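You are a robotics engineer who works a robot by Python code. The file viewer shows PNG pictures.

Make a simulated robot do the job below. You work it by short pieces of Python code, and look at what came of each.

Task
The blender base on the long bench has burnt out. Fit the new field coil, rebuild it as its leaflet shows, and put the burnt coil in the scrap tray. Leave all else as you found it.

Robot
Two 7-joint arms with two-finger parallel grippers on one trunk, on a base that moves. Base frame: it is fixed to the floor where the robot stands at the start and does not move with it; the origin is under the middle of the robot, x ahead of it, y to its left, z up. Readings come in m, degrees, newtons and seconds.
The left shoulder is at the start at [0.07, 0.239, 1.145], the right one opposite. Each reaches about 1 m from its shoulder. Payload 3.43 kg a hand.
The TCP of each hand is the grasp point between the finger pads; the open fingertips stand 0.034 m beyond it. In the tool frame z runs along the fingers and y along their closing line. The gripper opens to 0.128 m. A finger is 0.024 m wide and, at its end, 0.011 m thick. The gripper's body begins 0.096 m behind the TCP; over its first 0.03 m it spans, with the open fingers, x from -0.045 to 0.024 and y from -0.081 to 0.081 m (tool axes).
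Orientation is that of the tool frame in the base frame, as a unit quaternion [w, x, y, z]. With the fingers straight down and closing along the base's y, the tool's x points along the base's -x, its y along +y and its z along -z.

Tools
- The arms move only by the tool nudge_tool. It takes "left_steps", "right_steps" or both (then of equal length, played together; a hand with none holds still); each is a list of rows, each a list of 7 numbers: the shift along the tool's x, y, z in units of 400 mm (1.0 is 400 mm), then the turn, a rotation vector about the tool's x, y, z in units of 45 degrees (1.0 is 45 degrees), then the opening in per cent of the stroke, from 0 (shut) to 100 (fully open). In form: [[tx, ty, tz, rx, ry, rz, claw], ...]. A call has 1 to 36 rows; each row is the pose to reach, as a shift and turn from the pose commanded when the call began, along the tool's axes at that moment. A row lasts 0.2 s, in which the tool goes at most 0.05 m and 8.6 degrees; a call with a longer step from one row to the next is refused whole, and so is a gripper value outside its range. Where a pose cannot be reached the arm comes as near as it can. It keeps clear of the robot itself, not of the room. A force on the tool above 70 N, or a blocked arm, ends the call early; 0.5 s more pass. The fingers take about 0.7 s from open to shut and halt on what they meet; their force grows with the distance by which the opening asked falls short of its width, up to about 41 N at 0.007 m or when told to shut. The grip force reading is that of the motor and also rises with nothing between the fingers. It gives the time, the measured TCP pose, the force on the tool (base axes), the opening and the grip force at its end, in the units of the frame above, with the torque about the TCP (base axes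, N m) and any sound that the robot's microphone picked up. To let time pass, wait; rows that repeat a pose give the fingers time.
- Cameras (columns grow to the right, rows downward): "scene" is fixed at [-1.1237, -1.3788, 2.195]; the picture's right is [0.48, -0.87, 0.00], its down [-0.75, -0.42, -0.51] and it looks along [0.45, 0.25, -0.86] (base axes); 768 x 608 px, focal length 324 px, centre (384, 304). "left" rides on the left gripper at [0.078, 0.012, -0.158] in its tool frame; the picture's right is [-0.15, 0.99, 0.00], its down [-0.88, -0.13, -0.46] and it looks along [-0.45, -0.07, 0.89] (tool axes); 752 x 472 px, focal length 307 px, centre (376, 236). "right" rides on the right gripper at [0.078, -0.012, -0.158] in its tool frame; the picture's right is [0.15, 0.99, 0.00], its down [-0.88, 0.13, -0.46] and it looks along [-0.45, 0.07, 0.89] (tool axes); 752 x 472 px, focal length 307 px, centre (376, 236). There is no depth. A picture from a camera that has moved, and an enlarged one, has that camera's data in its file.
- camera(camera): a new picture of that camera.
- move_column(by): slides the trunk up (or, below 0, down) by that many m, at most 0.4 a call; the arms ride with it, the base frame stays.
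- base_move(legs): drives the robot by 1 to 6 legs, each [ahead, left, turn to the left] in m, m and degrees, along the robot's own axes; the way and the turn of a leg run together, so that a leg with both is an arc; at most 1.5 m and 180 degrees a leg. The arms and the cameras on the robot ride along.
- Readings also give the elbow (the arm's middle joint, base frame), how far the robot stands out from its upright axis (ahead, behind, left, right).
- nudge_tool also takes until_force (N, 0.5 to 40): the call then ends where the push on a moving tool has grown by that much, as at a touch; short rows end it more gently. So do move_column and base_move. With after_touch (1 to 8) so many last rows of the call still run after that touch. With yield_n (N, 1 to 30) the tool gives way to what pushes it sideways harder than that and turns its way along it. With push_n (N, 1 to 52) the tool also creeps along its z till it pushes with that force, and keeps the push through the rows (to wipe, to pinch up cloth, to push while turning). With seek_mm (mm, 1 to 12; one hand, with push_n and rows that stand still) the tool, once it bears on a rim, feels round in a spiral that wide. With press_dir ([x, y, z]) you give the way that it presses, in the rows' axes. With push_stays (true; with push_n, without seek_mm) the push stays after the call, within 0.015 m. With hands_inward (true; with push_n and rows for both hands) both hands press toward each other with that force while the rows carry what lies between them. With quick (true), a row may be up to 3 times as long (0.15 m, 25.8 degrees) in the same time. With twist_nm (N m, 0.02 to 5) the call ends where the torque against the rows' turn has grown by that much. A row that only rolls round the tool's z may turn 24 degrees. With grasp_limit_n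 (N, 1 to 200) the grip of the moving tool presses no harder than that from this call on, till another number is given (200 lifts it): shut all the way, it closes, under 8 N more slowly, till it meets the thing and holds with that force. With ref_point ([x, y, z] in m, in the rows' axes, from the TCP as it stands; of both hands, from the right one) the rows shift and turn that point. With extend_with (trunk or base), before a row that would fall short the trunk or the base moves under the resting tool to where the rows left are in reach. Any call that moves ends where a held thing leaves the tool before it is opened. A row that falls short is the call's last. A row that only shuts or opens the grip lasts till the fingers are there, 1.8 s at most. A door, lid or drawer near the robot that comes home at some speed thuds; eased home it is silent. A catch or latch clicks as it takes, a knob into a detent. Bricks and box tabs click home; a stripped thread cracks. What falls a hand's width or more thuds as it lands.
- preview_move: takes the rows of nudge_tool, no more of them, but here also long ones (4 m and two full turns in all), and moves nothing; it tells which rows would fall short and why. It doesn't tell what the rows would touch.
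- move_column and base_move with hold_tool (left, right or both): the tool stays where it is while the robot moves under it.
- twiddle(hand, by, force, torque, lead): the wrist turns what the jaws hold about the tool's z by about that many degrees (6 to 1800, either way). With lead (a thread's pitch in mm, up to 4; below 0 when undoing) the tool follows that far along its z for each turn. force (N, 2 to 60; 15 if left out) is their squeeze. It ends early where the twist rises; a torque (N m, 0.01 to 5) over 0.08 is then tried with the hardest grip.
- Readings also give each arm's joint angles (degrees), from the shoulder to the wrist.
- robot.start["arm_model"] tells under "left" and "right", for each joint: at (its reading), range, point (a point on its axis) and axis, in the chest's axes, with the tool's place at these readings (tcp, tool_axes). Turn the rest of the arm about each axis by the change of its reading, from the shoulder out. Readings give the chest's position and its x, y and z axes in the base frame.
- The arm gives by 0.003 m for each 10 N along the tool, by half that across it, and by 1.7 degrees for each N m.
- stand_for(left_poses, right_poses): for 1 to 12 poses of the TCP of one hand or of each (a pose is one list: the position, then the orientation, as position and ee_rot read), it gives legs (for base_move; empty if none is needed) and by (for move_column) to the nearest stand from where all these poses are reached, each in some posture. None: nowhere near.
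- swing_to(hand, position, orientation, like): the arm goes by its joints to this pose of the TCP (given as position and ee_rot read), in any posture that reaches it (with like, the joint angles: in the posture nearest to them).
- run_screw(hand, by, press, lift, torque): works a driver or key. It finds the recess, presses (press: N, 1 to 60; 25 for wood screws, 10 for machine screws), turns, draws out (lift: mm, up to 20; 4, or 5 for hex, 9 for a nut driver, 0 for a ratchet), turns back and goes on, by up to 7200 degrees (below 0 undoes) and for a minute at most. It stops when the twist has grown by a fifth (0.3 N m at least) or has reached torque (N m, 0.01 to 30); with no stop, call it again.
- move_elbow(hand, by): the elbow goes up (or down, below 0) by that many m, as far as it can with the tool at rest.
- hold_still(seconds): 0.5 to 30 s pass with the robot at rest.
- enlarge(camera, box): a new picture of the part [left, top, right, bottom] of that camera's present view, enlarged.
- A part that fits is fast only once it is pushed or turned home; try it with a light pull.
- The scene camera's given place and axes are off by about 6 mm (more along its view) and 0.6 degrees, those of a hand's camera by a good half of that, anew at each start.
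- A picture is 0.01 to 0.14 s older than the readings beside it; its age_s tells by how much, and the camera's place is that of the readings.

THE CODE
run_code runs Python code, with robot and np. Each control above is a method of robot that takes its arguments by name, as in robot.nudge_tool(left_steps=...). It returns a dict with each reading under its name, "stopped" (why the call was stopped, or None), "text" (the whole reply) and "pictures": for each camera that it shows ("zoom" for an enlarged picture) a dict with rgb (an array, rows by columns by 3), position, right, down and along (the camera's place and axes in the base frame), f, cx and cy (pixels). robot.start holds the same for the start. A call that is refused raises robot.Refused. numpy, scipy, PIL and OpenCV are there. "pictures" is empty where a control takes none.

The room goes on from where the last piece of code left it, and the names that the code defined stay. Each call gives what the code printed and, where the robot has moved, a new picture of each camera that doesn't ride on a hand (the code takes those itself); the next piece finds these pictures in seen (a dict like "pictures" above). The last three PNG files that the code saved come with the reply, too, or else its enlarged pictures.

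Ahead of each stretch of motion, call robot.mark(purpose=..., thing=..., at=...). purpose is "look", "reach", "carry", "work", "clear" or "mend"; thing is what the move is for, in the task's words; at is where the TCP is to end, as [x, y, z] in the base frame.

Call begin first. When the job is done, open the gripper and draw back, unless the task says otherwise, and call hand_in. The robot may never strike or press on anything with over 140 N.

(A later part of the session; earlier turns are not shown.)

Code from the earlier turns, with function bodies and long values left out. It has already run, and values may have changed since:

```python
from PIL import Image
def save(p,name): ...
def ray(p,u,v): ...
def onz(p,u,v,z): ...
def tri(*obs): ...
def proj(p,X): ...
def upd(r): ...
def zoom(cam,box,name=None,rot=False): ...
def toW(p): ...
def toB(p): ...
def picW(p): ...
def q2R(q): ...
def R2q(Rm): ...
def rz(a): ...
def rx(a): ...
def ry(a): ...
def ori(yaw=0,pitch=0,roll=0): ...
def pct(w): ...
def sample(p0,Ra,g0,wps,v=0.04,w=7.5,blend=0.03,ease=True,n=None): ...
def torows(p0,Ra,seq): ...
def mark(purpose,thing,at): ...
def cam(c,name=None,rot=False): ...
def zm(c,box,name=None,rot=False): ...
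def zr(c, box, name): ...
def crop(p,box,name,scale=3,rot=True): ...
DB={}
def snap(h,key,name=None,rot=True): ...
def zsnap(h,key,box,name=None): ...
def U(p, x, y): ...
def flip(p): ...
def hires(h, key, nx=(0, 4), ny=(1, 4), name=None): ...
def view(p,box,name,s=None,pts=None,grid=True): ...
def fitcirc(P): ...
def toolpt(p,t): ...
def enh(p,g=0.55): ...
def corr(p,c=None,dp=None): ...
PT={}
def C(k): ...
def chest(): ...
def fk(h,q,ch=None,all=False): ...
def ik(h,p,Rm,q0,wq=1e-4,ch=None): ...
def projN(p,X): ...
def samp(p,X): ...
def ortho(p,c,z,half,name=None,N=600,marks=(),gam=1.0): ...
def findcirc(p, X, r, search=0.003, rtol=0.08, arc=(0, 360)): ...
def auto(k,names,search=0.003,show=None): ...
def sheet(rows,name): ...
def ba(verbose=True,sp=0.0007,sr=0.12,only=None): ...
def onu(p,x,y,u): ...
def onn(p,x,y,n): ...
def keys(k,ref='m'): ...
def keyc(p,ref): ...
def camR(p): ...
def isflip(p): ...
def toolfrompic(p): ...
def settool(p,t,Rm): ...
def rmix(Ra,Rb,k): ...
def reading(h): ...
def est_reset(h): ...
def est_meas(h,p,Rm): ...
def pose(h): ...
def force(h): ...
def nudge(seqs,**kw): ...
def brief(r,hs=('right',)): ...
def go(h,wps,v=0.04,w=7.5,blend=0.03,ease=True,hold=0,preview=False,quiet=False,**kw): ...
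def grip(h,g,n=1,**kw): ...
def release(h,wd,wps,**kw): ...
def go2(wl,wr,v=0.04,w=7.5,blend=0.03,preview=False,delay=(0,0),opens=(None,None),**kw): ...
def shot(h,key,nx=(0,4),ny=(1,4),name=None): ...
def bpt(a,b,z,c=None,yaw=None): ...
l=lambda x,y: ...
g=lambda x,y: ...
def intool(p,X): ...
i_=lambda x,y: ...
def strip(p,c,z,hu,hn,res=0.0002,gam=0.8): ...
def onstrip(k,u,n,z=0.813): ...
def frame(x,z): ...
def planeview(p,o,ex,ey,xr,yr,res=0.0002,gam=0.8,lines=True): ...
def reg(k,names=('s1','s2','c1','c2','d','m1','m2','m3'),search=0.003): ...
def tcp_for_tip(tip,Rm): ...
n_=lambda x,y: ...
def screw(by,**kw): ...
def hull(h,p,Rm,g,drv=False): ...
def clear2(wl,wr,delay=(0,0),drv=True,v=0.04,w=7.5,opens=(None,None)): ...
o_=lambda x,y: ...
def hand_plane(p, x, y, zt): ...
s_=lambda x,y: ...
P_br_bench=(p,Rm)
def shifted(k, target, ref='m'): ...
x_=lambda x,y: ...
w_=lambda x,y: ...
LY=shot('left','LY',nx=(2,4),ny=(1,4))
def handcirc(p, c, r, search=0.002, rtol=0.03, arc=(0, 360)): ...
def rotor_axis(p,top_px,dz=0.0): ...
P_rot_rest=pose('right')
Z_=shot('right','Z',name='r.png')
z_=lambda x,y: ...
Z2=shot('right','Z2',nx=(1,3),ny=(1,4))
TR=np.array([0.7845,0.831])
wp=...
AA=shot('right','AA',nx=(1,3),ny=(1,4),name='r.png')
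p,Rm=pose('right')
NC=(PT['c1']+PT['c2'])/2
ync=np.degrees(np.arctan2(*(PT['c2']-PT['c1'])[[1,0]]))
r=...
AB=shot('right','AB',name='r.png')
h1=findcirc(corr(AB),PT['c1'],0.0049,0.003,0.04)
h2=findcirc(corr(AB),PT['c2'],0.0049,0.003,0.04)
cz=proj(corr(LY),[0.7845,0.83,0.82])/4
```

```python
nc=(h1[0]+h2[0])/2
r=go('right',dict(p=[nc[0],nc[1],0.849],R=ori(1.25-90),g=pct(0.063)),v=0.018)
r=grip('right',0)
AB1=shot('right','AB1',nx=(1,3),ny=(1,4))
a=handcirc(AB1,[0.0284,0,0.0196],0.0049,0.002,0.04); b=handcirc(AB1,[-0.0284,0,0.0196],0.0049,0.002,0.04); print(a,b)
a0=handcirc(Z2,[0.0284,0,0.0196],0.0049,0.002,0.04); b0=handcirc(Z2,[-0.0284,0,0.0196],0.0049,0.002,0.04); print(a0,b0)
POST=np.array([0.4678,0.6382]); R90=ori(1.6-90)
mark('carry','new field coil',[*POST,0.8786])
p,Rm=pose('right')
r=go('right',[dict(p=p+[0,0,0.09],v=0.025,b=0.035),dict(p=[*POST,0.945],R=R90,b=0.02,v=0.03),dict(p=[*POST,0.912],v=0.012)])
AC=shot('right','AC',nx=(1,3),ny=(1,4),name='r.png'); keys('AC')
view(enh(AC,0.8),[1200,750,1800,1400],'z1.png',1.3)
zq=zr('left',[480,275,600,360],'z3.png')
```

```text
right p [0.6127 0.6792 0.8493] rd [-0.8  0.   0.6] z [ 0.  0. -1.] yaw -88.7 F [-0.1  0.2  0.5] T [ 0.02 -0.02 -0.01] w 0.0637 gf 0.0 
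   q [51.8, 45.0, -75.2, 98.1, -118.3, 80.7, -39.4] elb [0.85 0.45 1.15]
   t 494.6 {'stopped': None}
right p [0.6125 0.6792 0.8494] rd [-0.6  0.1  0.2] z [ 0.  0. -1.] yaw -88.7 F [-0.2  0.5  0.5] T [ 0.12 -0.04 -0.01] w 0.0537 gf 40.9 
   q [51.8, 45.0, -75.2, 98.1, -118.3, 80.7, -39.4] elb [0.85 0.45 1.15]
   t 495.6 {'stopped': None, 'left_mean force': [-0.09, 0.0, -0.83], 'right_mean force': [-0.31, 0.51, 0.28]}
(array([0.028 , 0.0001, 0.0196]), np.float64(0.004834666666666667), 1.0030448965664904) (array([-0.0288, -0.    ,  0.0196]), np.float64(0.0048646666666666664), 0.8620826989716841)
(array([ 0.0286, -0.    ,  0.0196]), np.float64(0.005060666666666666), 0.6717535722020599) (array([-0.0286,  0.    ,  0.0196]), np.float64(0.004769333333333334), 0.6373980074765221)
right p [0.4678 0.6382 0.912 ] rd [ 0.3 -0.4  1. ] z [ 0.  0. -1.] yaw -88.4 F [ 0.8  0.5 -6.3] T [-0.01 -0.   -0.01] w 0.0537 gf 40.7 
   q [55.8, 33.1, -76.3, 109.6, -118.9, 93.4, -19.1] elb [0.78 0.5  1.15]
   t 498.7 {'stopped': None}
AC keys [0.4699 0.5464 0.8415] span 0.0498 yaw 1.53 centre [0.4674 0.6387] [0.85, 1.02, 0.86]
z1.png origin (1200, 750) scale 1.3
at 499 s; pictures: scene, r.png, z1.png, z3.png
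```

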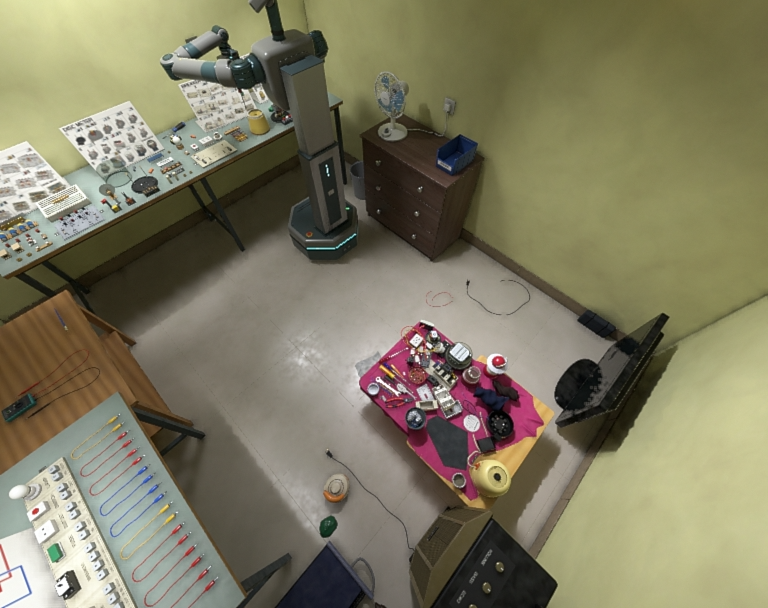

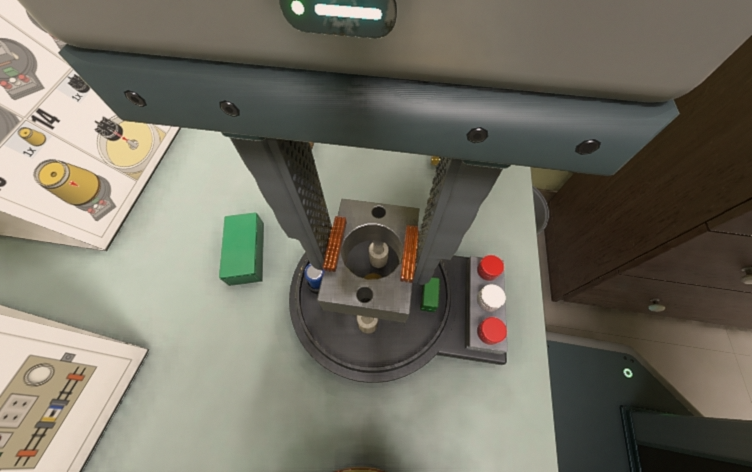

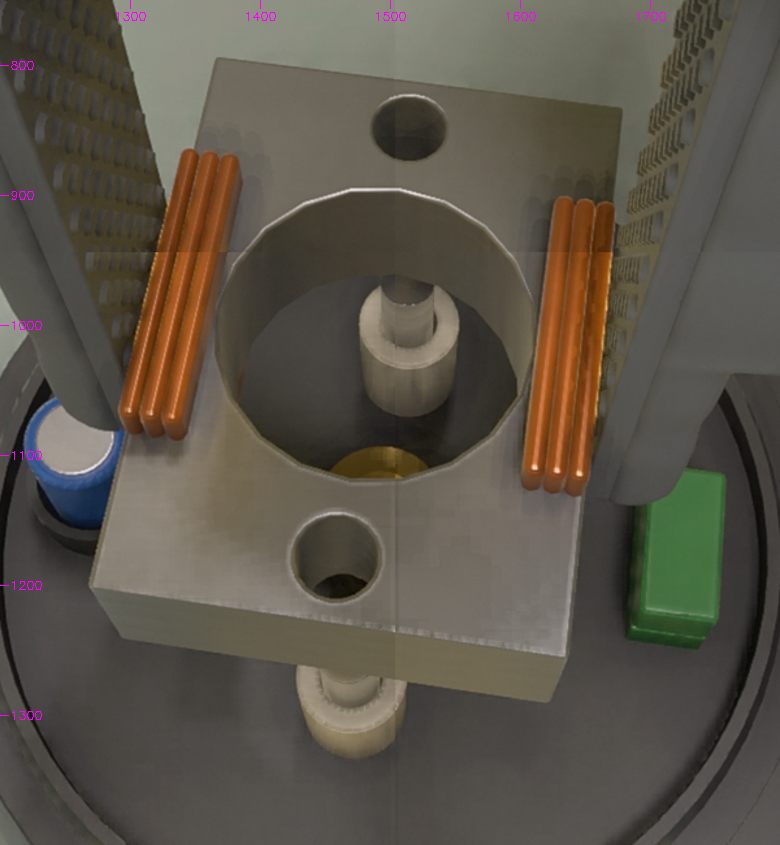

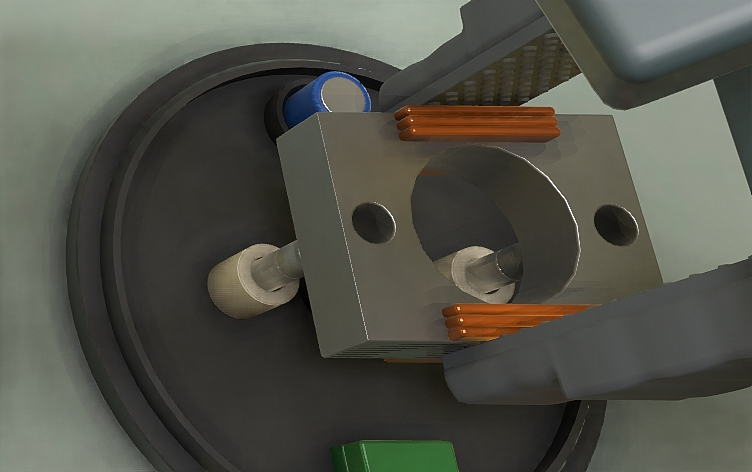

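```python
r=go('right',[dict(p=[0.4668,0.6383,0.9085],v=0.002,b=0),dict(p=[0.4668,0.6383,0.898],v=0.002,b=0),dict(p=[0.4668,0.6383,0.872],v=0.003)],until_force=9)
AC1=shot('right','AC1',nx=(1,3),ny=(1,4)); keys('AC1')
view(enh(AC1,0.8),[1200,750,1800,1350],'z1.png',1.3)
zq=zr('left',[480,275,600,360],'z3.png')
```

```text
right p [0.4668 0.6381 0.8786] rd [-0.  -0.2  0. ] z [ 0.  0. -1.] yaw -88.4 F [ 0.2  0.4 -2.4] T [ 0.06  0.01 -0.01] w 0.0537 gf 41.2 
   q [53.5, 32.3, -77.8, 106.4, -121.7, 90.4, -20.6] elb [0.77 0.49 1.13]
   t 502.9 {'stopped': "stopped in row 18 (right hand): the force on the tool changed by as much as was asked; the commanded pose now lies on the row's line, as far along as the tool got"}
AC1 keys [0.4703 0.5461 0.8415] span 0.0500 yaw 1.40 centre [0.468  0.6384] [0.9, 1.03, 0.9]
z1.png origin (1200, 750) scale 1.3
at 503 s; pictures: scene, z1.png, z3.png
```

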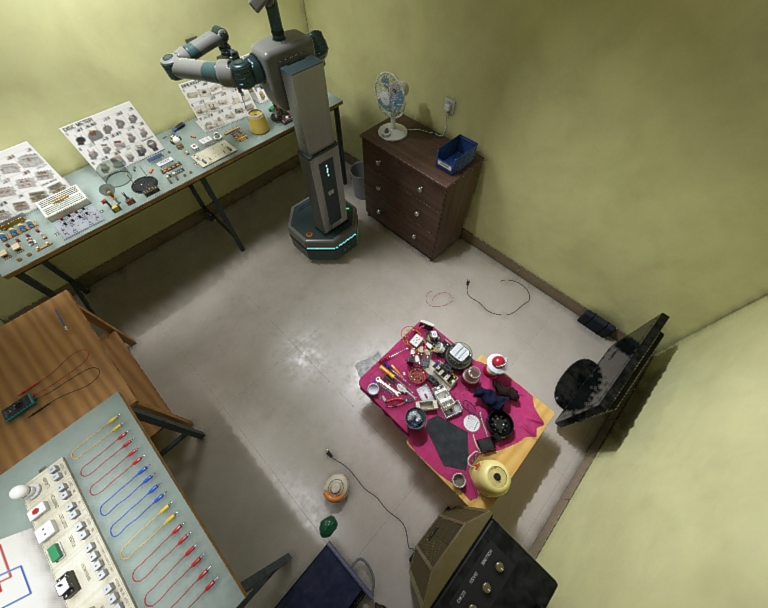

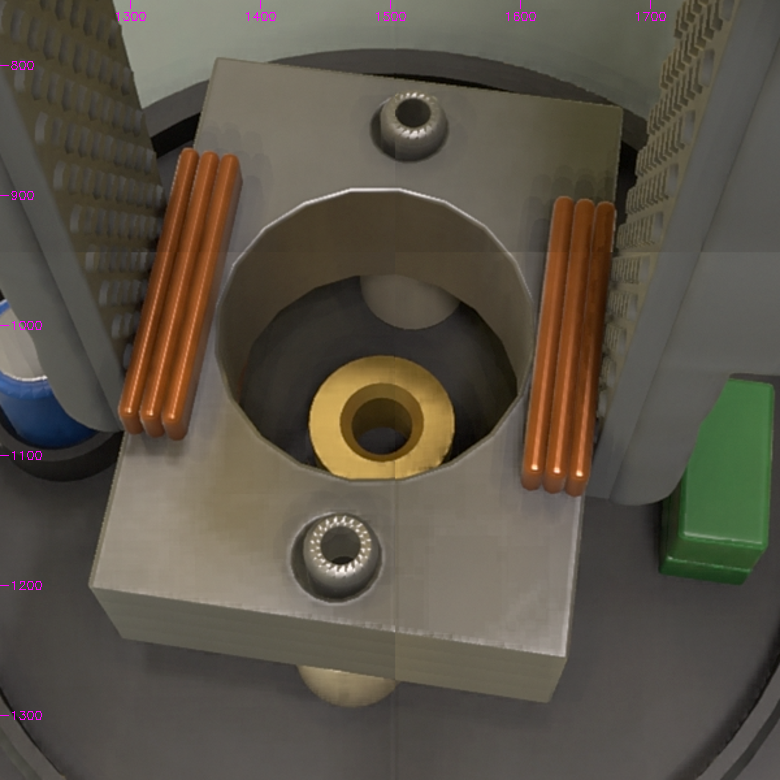

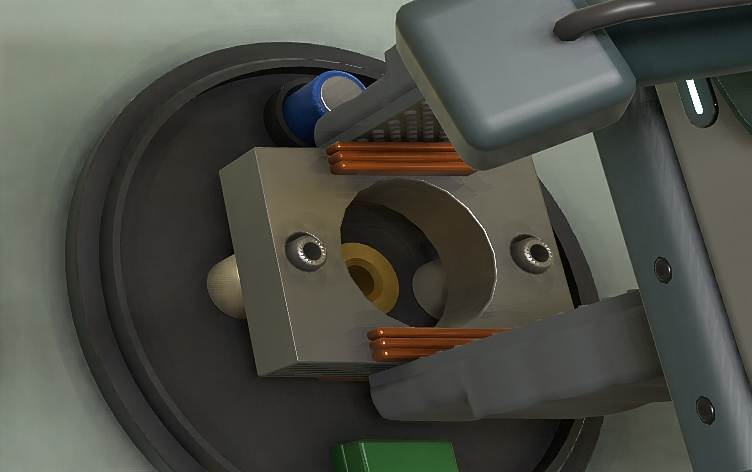

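```python
p,Rm=pose('right'); q=p+[0,-0.0006,-0.0003]; pr=P_rot_rest[0]
mark('clear','new field coil',p+[0,0,0.05]); mark('reach','rotor',pr)
seq=[(q,Rm,0.),(q,Rm,0.),(q,Rm,pct(0.064))]+sample(q,Rm,pct(0.064),[dict(p=q+[0,0,0.07],v=0.02,b=0.025),dict(p=[0.62,0.70,0.985],b=0.04),dict(p=[pr[0],pr[1],0.985],R=P_rot_rest[1],g=pct(0.038),b=0.015),dict(p=[pr[0],pr[1],0.938],v=0.02)])
r=nudge({'right':seq}); brief(r)
AD=shot('right','AD',nx=(1,3),ny=(1,4))
view(enh(AD,0.75),[1250,850,1750,1400],'z2.png',1.6)
zq=zr('left',[480,275,600,360],'z3.png')
```

```text
right p [0.7124 0.7319 0.9389] rd [-0.3  0.1  0.4] z [ 0.0011  0.0025 -1.    ] yaw -88.4 F [0.5 0.5 0.4] T [-0.01 -0.   -0.02] w 0.0374 gf 0.1 
   q [59.2, 51.6, -70.1, 91.5, -109.0, 85.5, -54.1] elb [0.89 0.44 1.21]
   t 507.2 {'stopped': None}
z2.png origin (1250, 850) scale 1.6
at 507 s; pictures: scene, z2.png, z3.png
```

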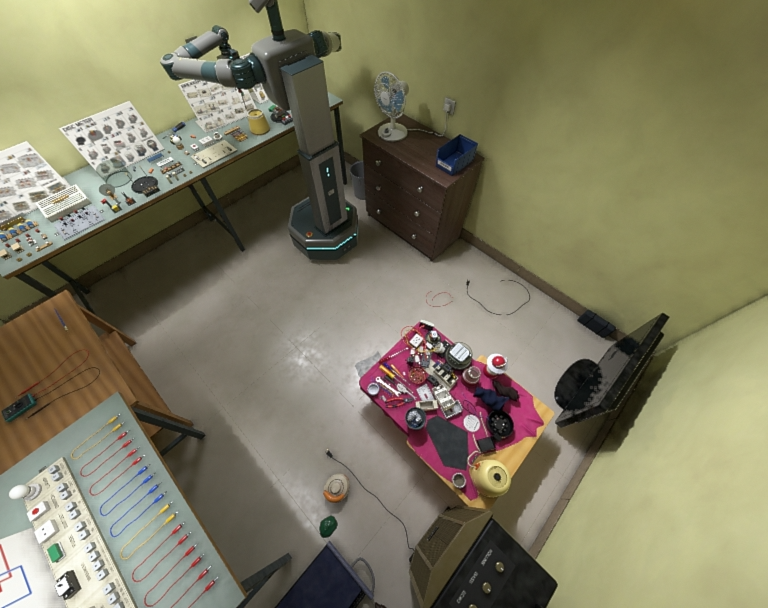

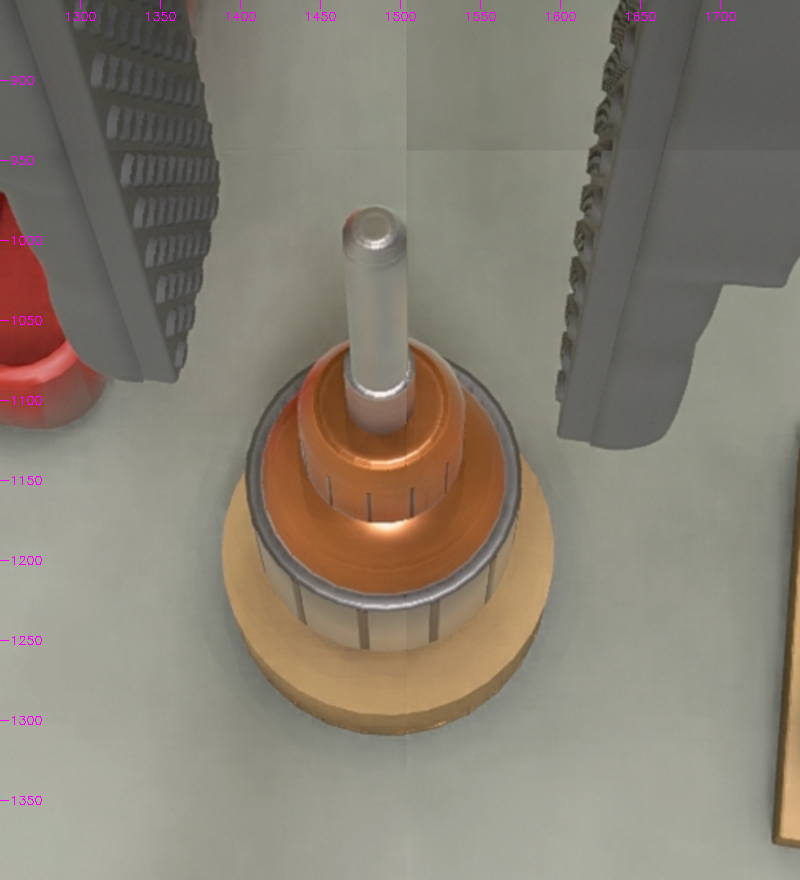

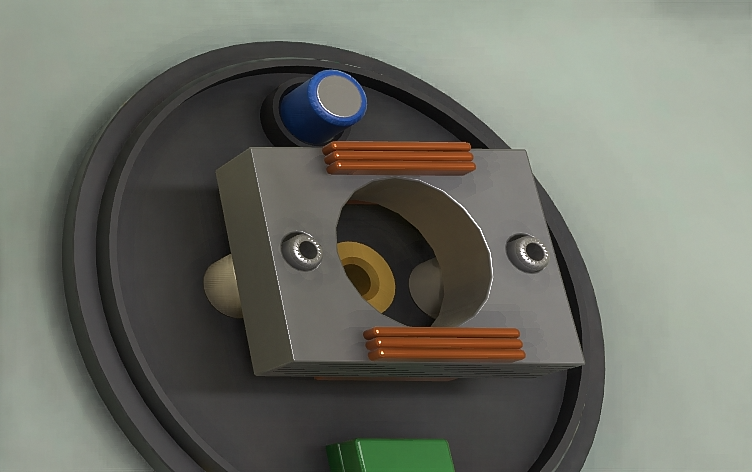

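```python
dz=0.9389-0.8948
a,b=rotor_axis(AD,(1250+374/1.6,850+227/1.6),dz); print(a,b)
com=a+(b[0]-a)*0.73; tgt=toolpt(AD,com); print(tgt)
r=go('right',dict(p=[tgt[0],tgt[1],0.8948],g=pct(0.034)),v=0.018)
r=grip('right',0)
p,Rm=pose('right')
mark('carry','rotor',[*POST,0.906])
r=go('right',[dict(p=p+[0,0,0.018],v=0.007,b=0),dict(p=p+[0,0,0.095],v=0.025,b=0.035),dict(p=[*POST,0.995],R=R90,b=0.02),dict(p=[*POST,0.962],v=0.015)])
AE=shot('right','AE',nx=(1,3),ny=(1,4)); keys('AE')
view(enh(AE,0.75),[1250,750,1750,1400],'z1.png',1.3)
zq=zr('left',[480,275,600,360],'z3.png')
```

```text
[-0.0001  0.0007  0.0152] (array([0.0003, 0.0005, 0.0919]), np.float64(0.01721), 1.1581464109767579)
[0.7127 0.7332 0.8672]
right p [0.7126 0.7332 0.8944] rd [-0.1 -0.  -0.8] z [ 0.0016  0.0011 -1.    ] yaw -88.4 F [ 0.3 -0.3  0.3] T [-0.01  0.02  0.02] w 0.0346 gf 0.1 
   q [56.2, 50.0, -71.1, 87.8, -111.0, 81.4, -55.6] elb [0.88 0.44 1.2 ]
   t 508.4 {'stopped': None}
right p [0.7127 0.7332 0.8941] rd [ 0.2 -0.  -0.9] z [-0.0001  0.0019 -1.    ] yaw -88.4 F [-0.7  0.  -0.3] T [-0.04  0.03  0.04] w 0.0191 gf 40.8 
   q [56.0, 50.2, -71.0, 87.8, -110.8, 80.9, -55.8] elb [0.88 0.44 1.19]
   t 509.1 {'stopped': None, 'left_mean force': [0.21, -0.07, -1.05], 'right_mean force': [0.04, -0.04, 0.23]}
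right p [0.4684 0.6371 0.9623] rd [ 0.3 -0.6  0.2] z [-0.0014  0.0005 -1.    ] yaw -88.4 F [ 0.3 -0.1 -3.1] T [ 0.02 -0.02  0.  ] w 0.0191 gf 41.3 
   q [59.2, 33.6, -73.9, 113.4, -114.4, 97.7, -17.0] elb [0.79 0.51 1.17]
   t 512.8 {'stopped': None}
AE keys [0.4701 0.5466 0.8415] span 0.0499 yaw 1.33 centre [0.468  0.6389] [0.82, 1.0, 0.81]
z1.png origin (1250, 750) scale 1.3
at 513 s; pictures: scene, z1.png, z3.png
```

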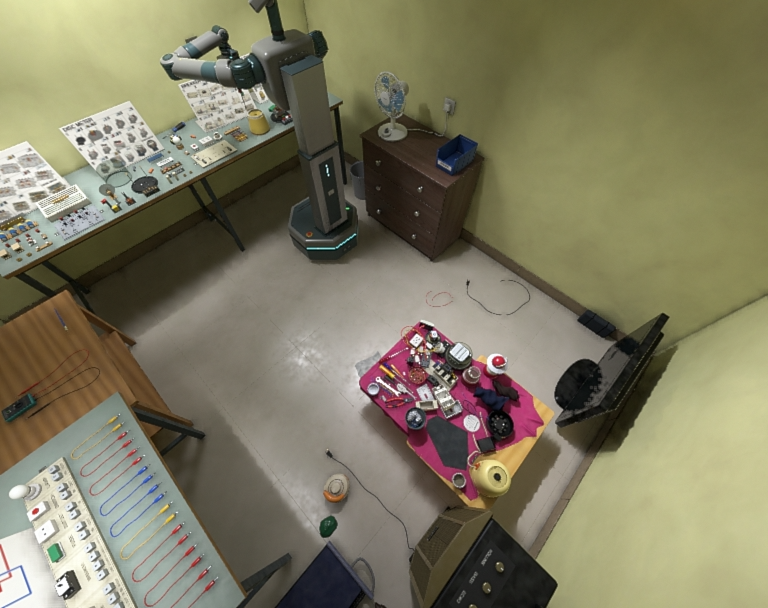

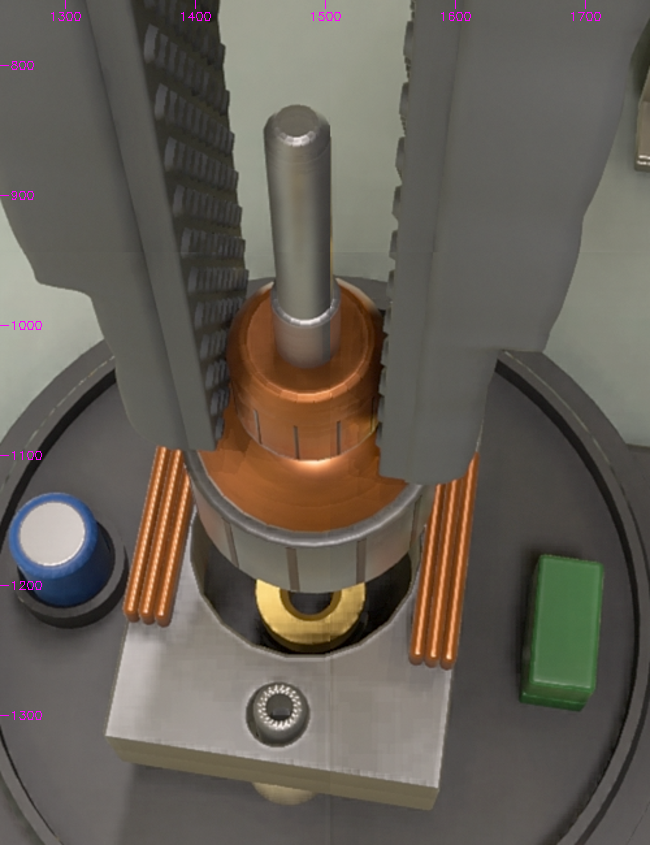

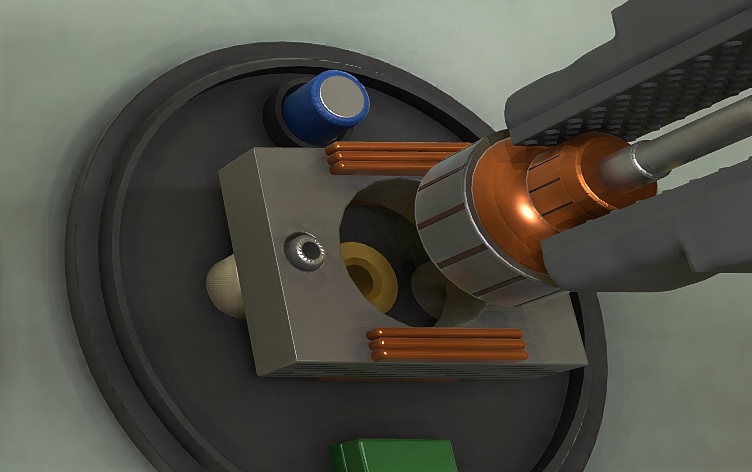

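```python
a,b=rotor_axis(AE,(1250+296/1.3,750+124/1.3)); print(a,b)
ax=(b[0]-a)/np.linalg.norm(b[0]-a); tipT=b[0]+ax*0.045; print('axis',ax,'stub',tipT)
bore=findcirc(corr(AE),np.array([*POST,0.859]),0.0185,0.002,0.015,arc=(115,245)); pl_=findcirc(corr(AE),np.array([0.4395,0.6375,0.863]),0.0034,0.002,0.1); print(bore,pl_)
# bush height from Z and the left camera
print('bush Z',[findcirc(corr(Z_),np.array([*POST,z]),0.011,0.002,0.08,arc=(-120,120)) for z in(0.819,0.822,0.825)])
print('bush AE',[findcirc(corr(AE),np.array([*POST,z]),0.011,0.002,0.08,arc=(110,250)) for z in(0.819,0.822,0.825)])
```

```text
[ 0.0008  0.0005 -0.0289] (array([ 0.0008, -0.0001,  0.0478]), np.float64(0.017241000000000003), 1.105184149957614)
axis [ 0.0006 -0.0081  1.    ] stub [ 0.0009 -0.0004  0.0928]
(array([0.4673, 0.639 , 0.859 ]), np.float64(0.018967499999999995), 1.394086547760448) (array([0.4391, 0.6376, 0.863 ]), np.float64(0.00343), 0.9527311144531542)
bush Z [(array([0.4701, 0.639 , 0.819 ]), np.float64(0.010669999999999999), 1.0101086222361617), (array([0.4696, 0.6388, 0.822 ]), np.float64(0.010303333333333333), 1.2651980406169612), (array([0.4687, 0.6385, 0.825 ]), np.float64(0.0102), 1.266548846447282)]
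bush AE [(array([0.4699, 0.6389, 0.819 ]), np.float64(0.01034), 1.2125786211283436), (array([0.4693, 0.6387, 0.822 ]), np.float64(0.01034), 1.2174729062357021), (array([0.4684, 0.6385, 0.825 ]), np.float64(0.0102), 1.2196500507535366)]
at 513 s; pictures: none, as the robot has not moved
```

```python
t_=np.array([0.4684,0.6387])
r=go('right',[dict(p=[*t_,0.945],R=R90,v=0.005,b=0),dict(p=[*t_,0.90],v=0.0028)],until_force=6)
AE1=shot('right','AE1',nx=(1,3),ny=(1,4))
view(enh(AE1,0.75),[1250,750,1750,1350],'z1.png',1.4)
zq=zr('left',[480,275,600,360],'z3.png')
```

```text
right p [0.4682 0.6388 0.9039] rd [-0.4  0.1  0. ] z [-0.0003 -0.0005 -1.    ] yaw -88.4 F [ 1.6 -1.4 -1.7] T [-0.09 -0.12  0.03] w 0.0191 gf 41.2 
   q [55.3, 32.8, -76.7, 108.6, -119.4, 92.7, -19.8] elb [0.78 0.5  1.15]
   t 517.7 {'stopped': "stopped in row 22 (right hand): the force on the tool changed by as much as was asked; the commanded pose now lies on the row's line, as far along as the tool got"}
z1.png origin (1250, 750) scale 1.4
at 518 s; pictures: scene, z1.png, z3.png
```

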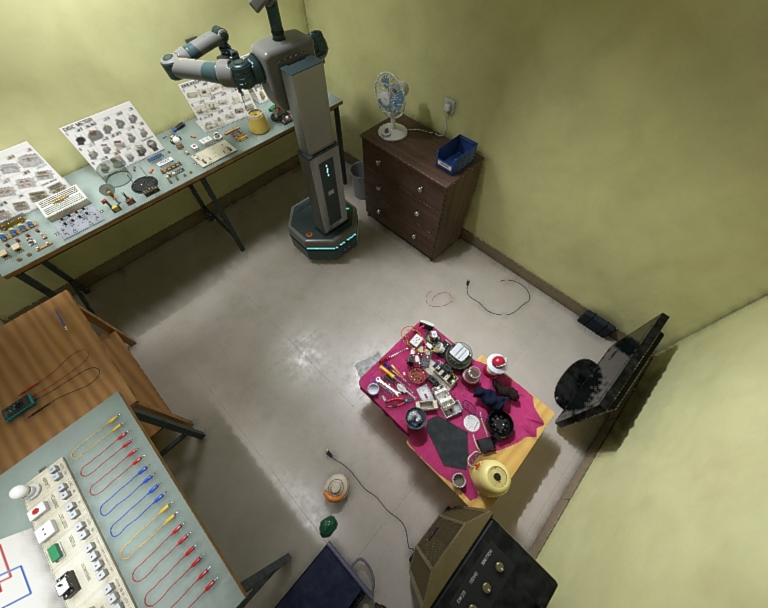

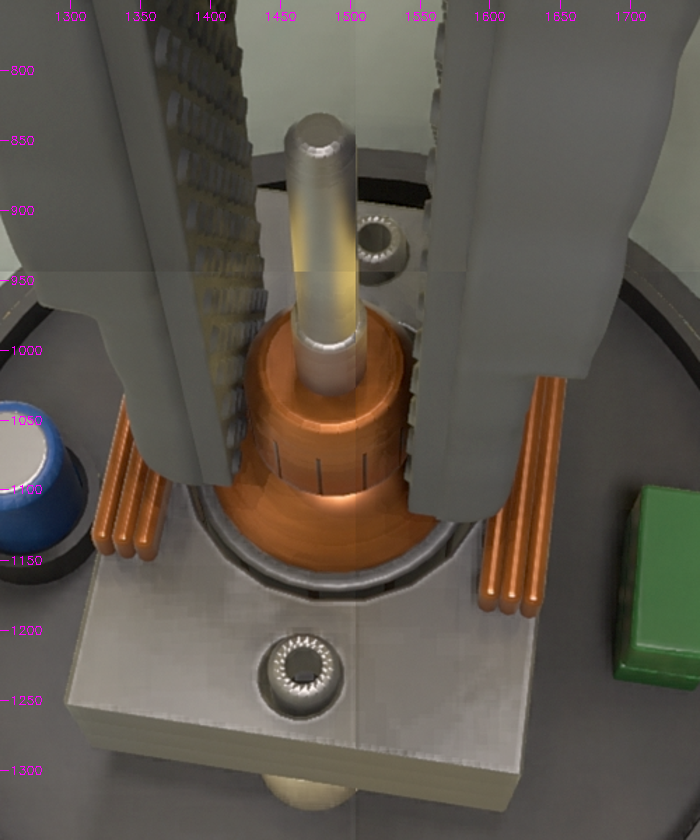

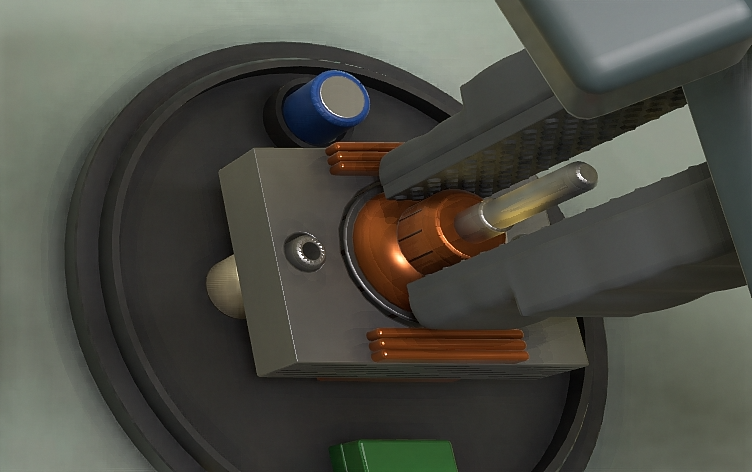

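```python
p,Rm=pose('right'); pb=P_br_bench[0]
mark('clear','rotor',p+[0,0,0.08]); mark('reach','bracket',pb)
r=release('right',0.036,[dict(p=p+[0,0,0.09],v=0.02,b=0.012),dict(p=[0.57,0.595,0.975],b=0.04,g=pct(0.066)),dict(p=[pb[0],pb[1],0.925],R=P_br_bench[1],b=0.025),dict(p=[pb[0],pb[1],0.885],v=0.02)])
AF=shot('right','AF',nx=(1,3),ny=(1,4))
view(enh(AF,0.75),[1200,800,1800,1400],'z1.png',1.5)
LF=shot('left','LF',nx=(2,4),ny=(2,4)); view(enh(LF,0.75),[2020,1150,2370,1400],'z2.png',3)
col=findcirc(corr(AF),np.array([pb[0],pb[1],0.834]),0.0082,0.003,0.06); hl=findcirc(corr(AF),np.array([pb[0]-0.0284,pb[1]-0.0008,0.805]),0.003,0.003,0.1); print(col,hl)
```

```text
right p [0.6226 0.5752 0.8855] rd [ 1.1 -0.3  0.4] z [-0.001   0.0014 -1.    ] yaw -88.3 F [ 0.2 -0.3  0.7] T [ 0.01 -0.03 -0.03] w 0.0666 gf 0.1 
   q [47.6, 55.0, -74.7, 119.6, -120.8, 83.9, -28.9] elb [0.91 0.4  1.17]
   t 521.3 {'stopped': None}
z1.png origin (1200, 800) scale 1.5
z2.png origin (2020, 1150) scale 3
(array([0.6217, 0.5762, 0.834 ]), np.float64(0.0082), 0.8179669359715481) (array([0.5925, 0.5755, 0.805 ]), np.float64(0.00305), 1.1683259020304528)
at 521 s; pictures: scene, z1.png, z2.png
```

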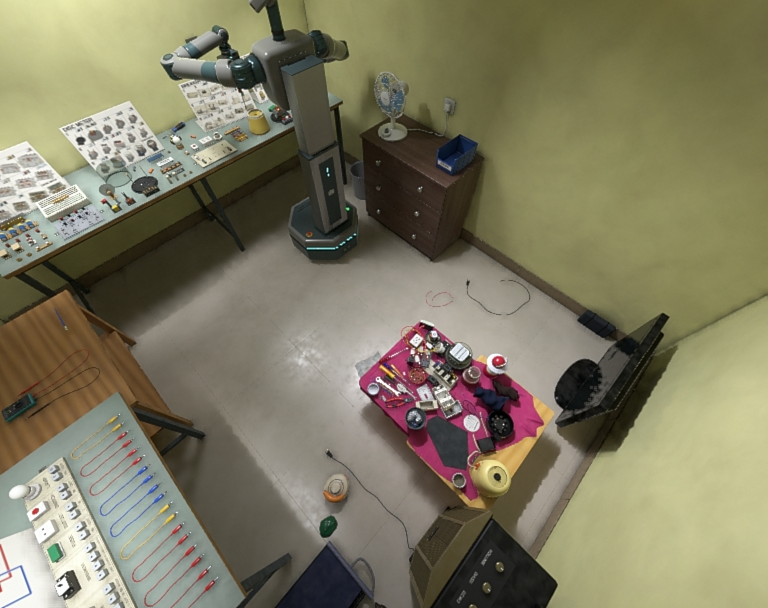

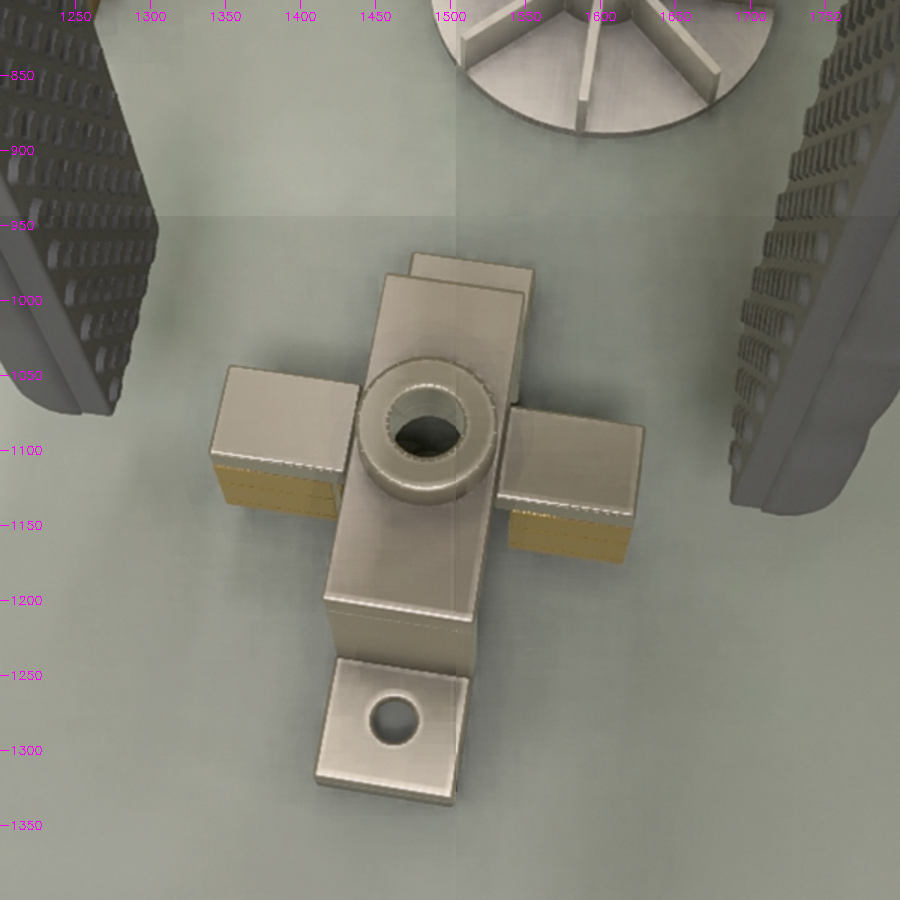

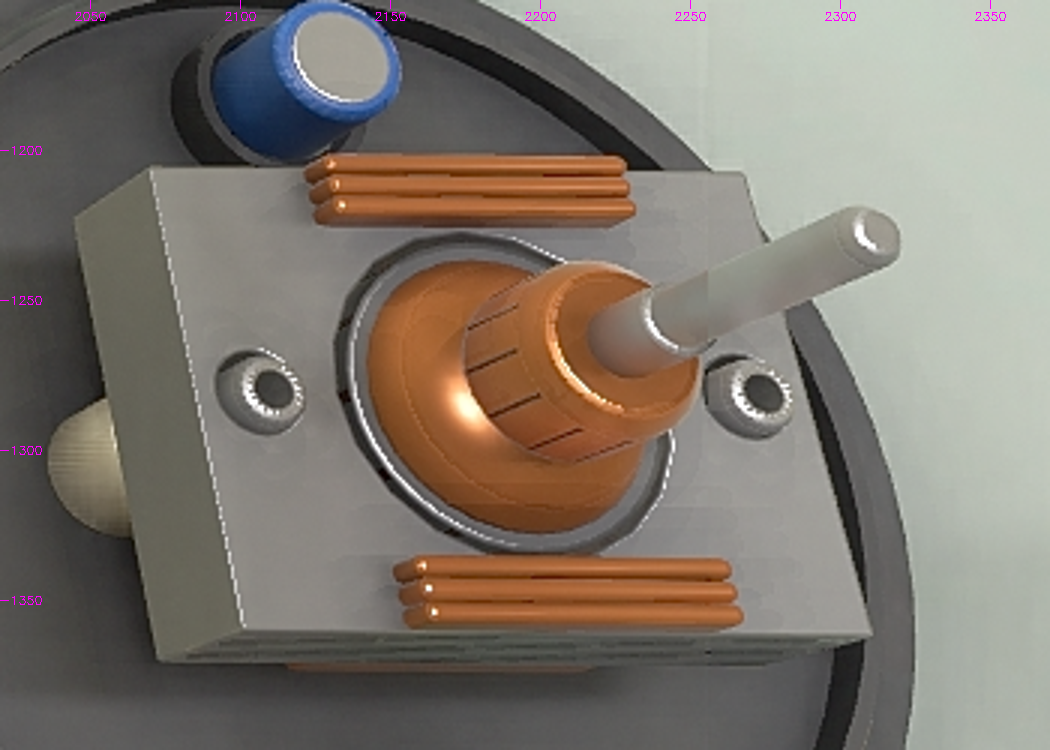

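```python
r=go('right',dict(p=[0.6213,0.5762,0.8462],g=pct(0.063)),v=0.018)
r=grip('right',0)
p,Rm=pose('right'); POST=np.array([0.4676,0.6384])
mark('carry','bracket',[*POST,0.9068])
r=go('right',[dict(p=p+[0,0,0.15],v=0.035,b=0.05),dict(p=[*POST,1.012],R=R90,b=0.015,v=0.03),dict(p=[*POST,0.964],v=0.018)])
AG=shot('right','AG',nx=(1,3),ny=(1,4)); keys('AG')
view(enh(AG,0.75),[1200,750,1800,1400],'z1.png',1.3)
zq=zr('left',[480,260,620,360],'z3.png')
for k in('V1','AG'): print(k,handcirc(DB[k],[0,0,0.0123],0.0082,0.002,0.05),handcirc(DB[k],[0.0284,0,0.0413],0.003,0.002,0.08))
print(findcirc(corr(AG),np.array([0.4392,0.6376,0.863]),0.0034,0.002,0.1))
```

```text
right p [0.6211 0.5767 0.8466] rd [-0.4  1.1  1. ] z [-0.0011  0.0018 -1.    ] yaw -88.2 F [ 0.5 -1.3  0.1] T [0.02 0.02 0.01] w 0.0636 gf 0.0 
   q [44.8, 53.2, -75.9, 115.2, -124.0, 80.5, -30.2] elb [0.9  0.39 1.16]
   t 522.5 {'stopped': None}
right p [0.6209 0.5769 0.8469] rd [-0.5  0.8  0.6] z [-0.0007  0.0022 -1.    ] yaw -88.2 F [ 0.1 -0.5  0.5] T [-0.01  0.04  0.03] w 0.0517 gf 40.7 
   q [44.8, 53.1, -76.0, 115.3, -124.3, 80.6, -30.0] elb [0.9  0.39 1.16]
   t 523.5 {'stopped': None, 'left_mean force': [0.06, -0.02, -0.89], 'right_mean force': [-0.16, 0.0, 0.36]}
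right p [0.4668 0.6384 0.9639] rd [-0.6 -0.  -0. ] z [ 0.0002  0.0023 -1.    ] yaw -88.4 F [-0.5  0.3 -1.6] T [0.01 0.01 0.  ] w 0.0517 gf 41.5 
   q [59.2, 33.3, -74.0, 113.1, -114.9, 97.8, -16.8] elb [0.78 0.51 1.17]
   t 526.8 {'stopped': None}
AG keys [0.4707 0.5458 0.8415] span 0.0501 yaw 1.48 centre [0.4683 0.6381] [0.8, 0.97, 0.79]
z1.png origin (1200, 750) scale 1.3
V1 (array([-0.0008,  0.0001,  0.0123]), np.float64(0.008473333333333333), 0.5812768815136216) (array([0.0287, 0.0001, 0.0413]), np.float64(0.00305), 1.0293308850202487)
AG (array([-0.0007,  0.0002,  0.0123]), np.float64(0.008286666666666668), 0.6312756080199678) (array([0.0287, 0.0002, 0.0413]), np.float64(0.00308), 0.9754964303818943)
(array([0.4394, 0.6372, 0.863 ]), np.float64(0.0033499999999999997), 0.7823227700176014)
at 527 s; pictures: scene, z1.png, z3.png
```

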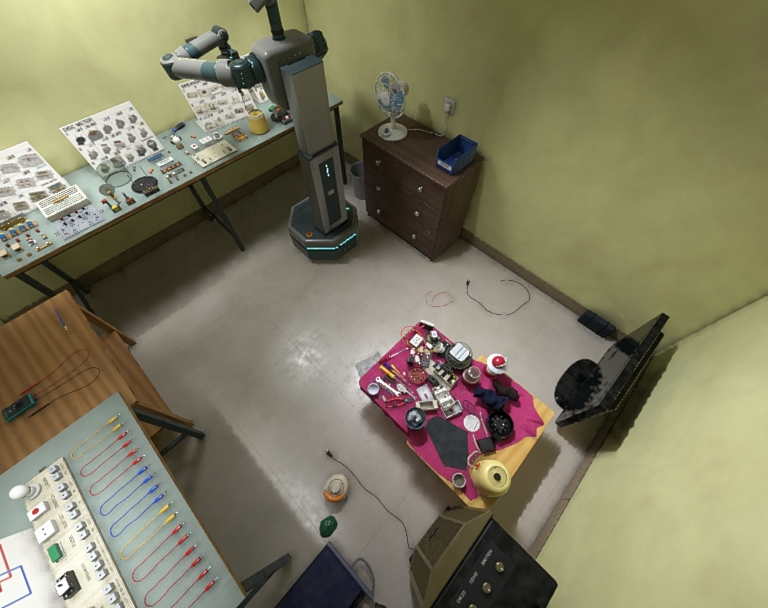

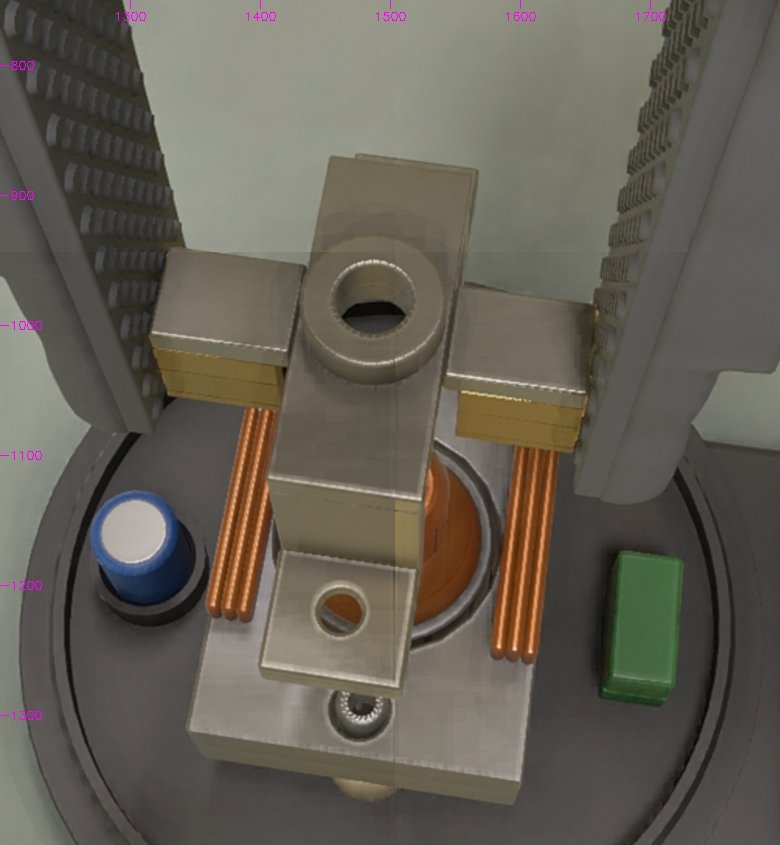

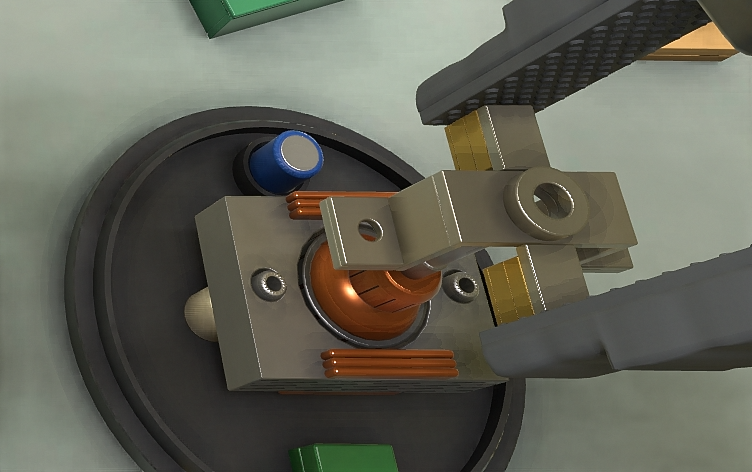

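```python
r=go('right',[dict(p=[0.4679,0.6380,0.960],R=R90,v=0.002,b=0),dict(p=[0.4679,0.6380,0.948],v=0.003,b=0),dict(p=[0.4679,0.6380,0.9135],v=0.005)],until_force=4)
AG1=shot('right','AG1',nx=(1,3),ny=(1,4)); keys('AG1'); keys('V1'); keys('V2')
view(enh(AG1,0.75),[1200,750,1800,1400],'z1.png',1.3)
for k in('V1','V2','AG1'):
    kk=keyc(corr(DB[k]),'m'); print(k,intool(DB[k],kk))
```

```text
right p [0.4676 0.6381 0.9176] rd [-0.7  0.2  0. ] z [ 0.0015 -0.0001 -1.    ] yaw -88.4 F [0.6 0.5 0.7] T [0.03 0.01 0.01] w 0.0517 gf 41.3 
   q [56.0, 32.8, -76.2, 109.7, -118.7, 94.2, -18.9] elb [0.78 0.5  1.15]
   t 530.4 {'stopped': "stopped in row 15 (right hand): the force on the tool changed by as much as was asked; the commanded pose now lies on the row's line, as far along as the tool got"}
AG1 keys [0.4698 0.5464 0.8415] span 0.0499 yaw 1.57 centre [0.4673 0.6387] [0.84, 1.0, 0.85]
V1 keys [0.4702 0.5468 0.8415] span 0.0498 yaw 1.46 centre [0.4679 0.6391] [0.85, 0.99, 0.85]
V2 keys [0.4701 0.5463 0.8415] span 0.0499 yaw 1.50 centre [0.4676 0.6385] [0.85, 1.01, 0.85]
z1.png origin (1200, 750) scale 1.3
V1 [ 0.0006 -0.0911  0.0656]
V2 [ 0.001  -0.0916  0.0795]
AG1 [ 0.0005 -0.0917  0.0759]
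at 530 s; pictures: scene, z1.png
```

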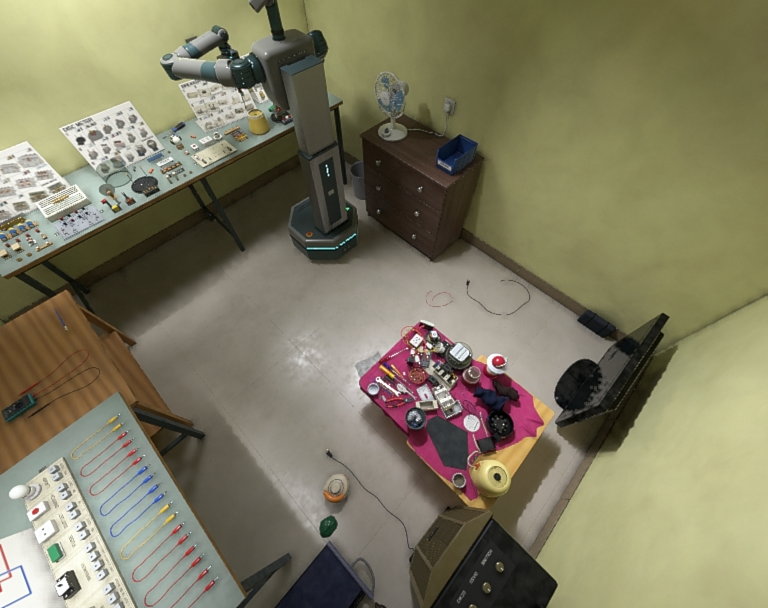

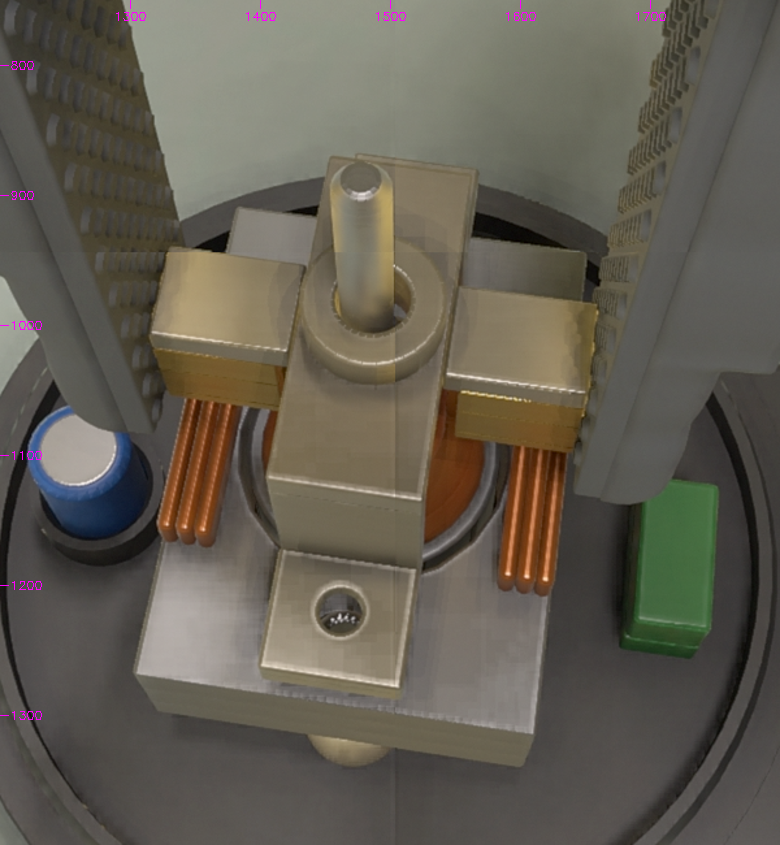

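```python
p,Rm=pose('right')
r=go('right',[dict(p=p+[0,0.0008,0.0002],v=0.0006,b=0),dict(p=p+[0,0.0008,-0.0035],v=0.0012,b=0),dict(p=p+[0,-0.0003,-0.0055],v=0.001,b=0),dict(p=p+[0,-0.0003,-0.0145],v=0.0012)],until_force=6,ease=False)
AG2=shot('right','AG2',nx=(1,3),ny=(1,4)); keys('AG2')
view(enh(AG2,0.75),[1200,750,1800,1400],'z1.png',1.3)
print(intool(AG2,keyc(corr(AG2),'m')))
zq=zr('left',[480,275,600,360],'z3.png')
```

```text
right p [0.4676 0.6393 0.917 ] rd [-0.1  0.9  0.4] z [ 0.003  -0.0004 -1.    ] yaw -88.5 F [ 0.2 -0.9  0.7] T [-0.02 -0.03 -0.04] w 0.0517 gf 40.9 
   q [56.1, 32.7, -76.2, 109.3, -118.6, 94.1, -19.1] elb [0.78 0.51 1.15]
   t 532.3 {'stopped': "stopped in row 7 (right hand): the force on the tool changed by as much as was asked; the commanded pose now lies on the row's line, as far along as the tool got"}
AG2 keys [0.4701 0.5462 0.8415] span 0.0499 yaw 1.55 centre [0.4676 0.6385] [0.85, 1.01, 0.86]
z1.png origin (1200, 750) scale 1.3
[ 0.0002 -0.0935  0.0759]
at 532 s; pictures: scene, z1.png, z3.png
```

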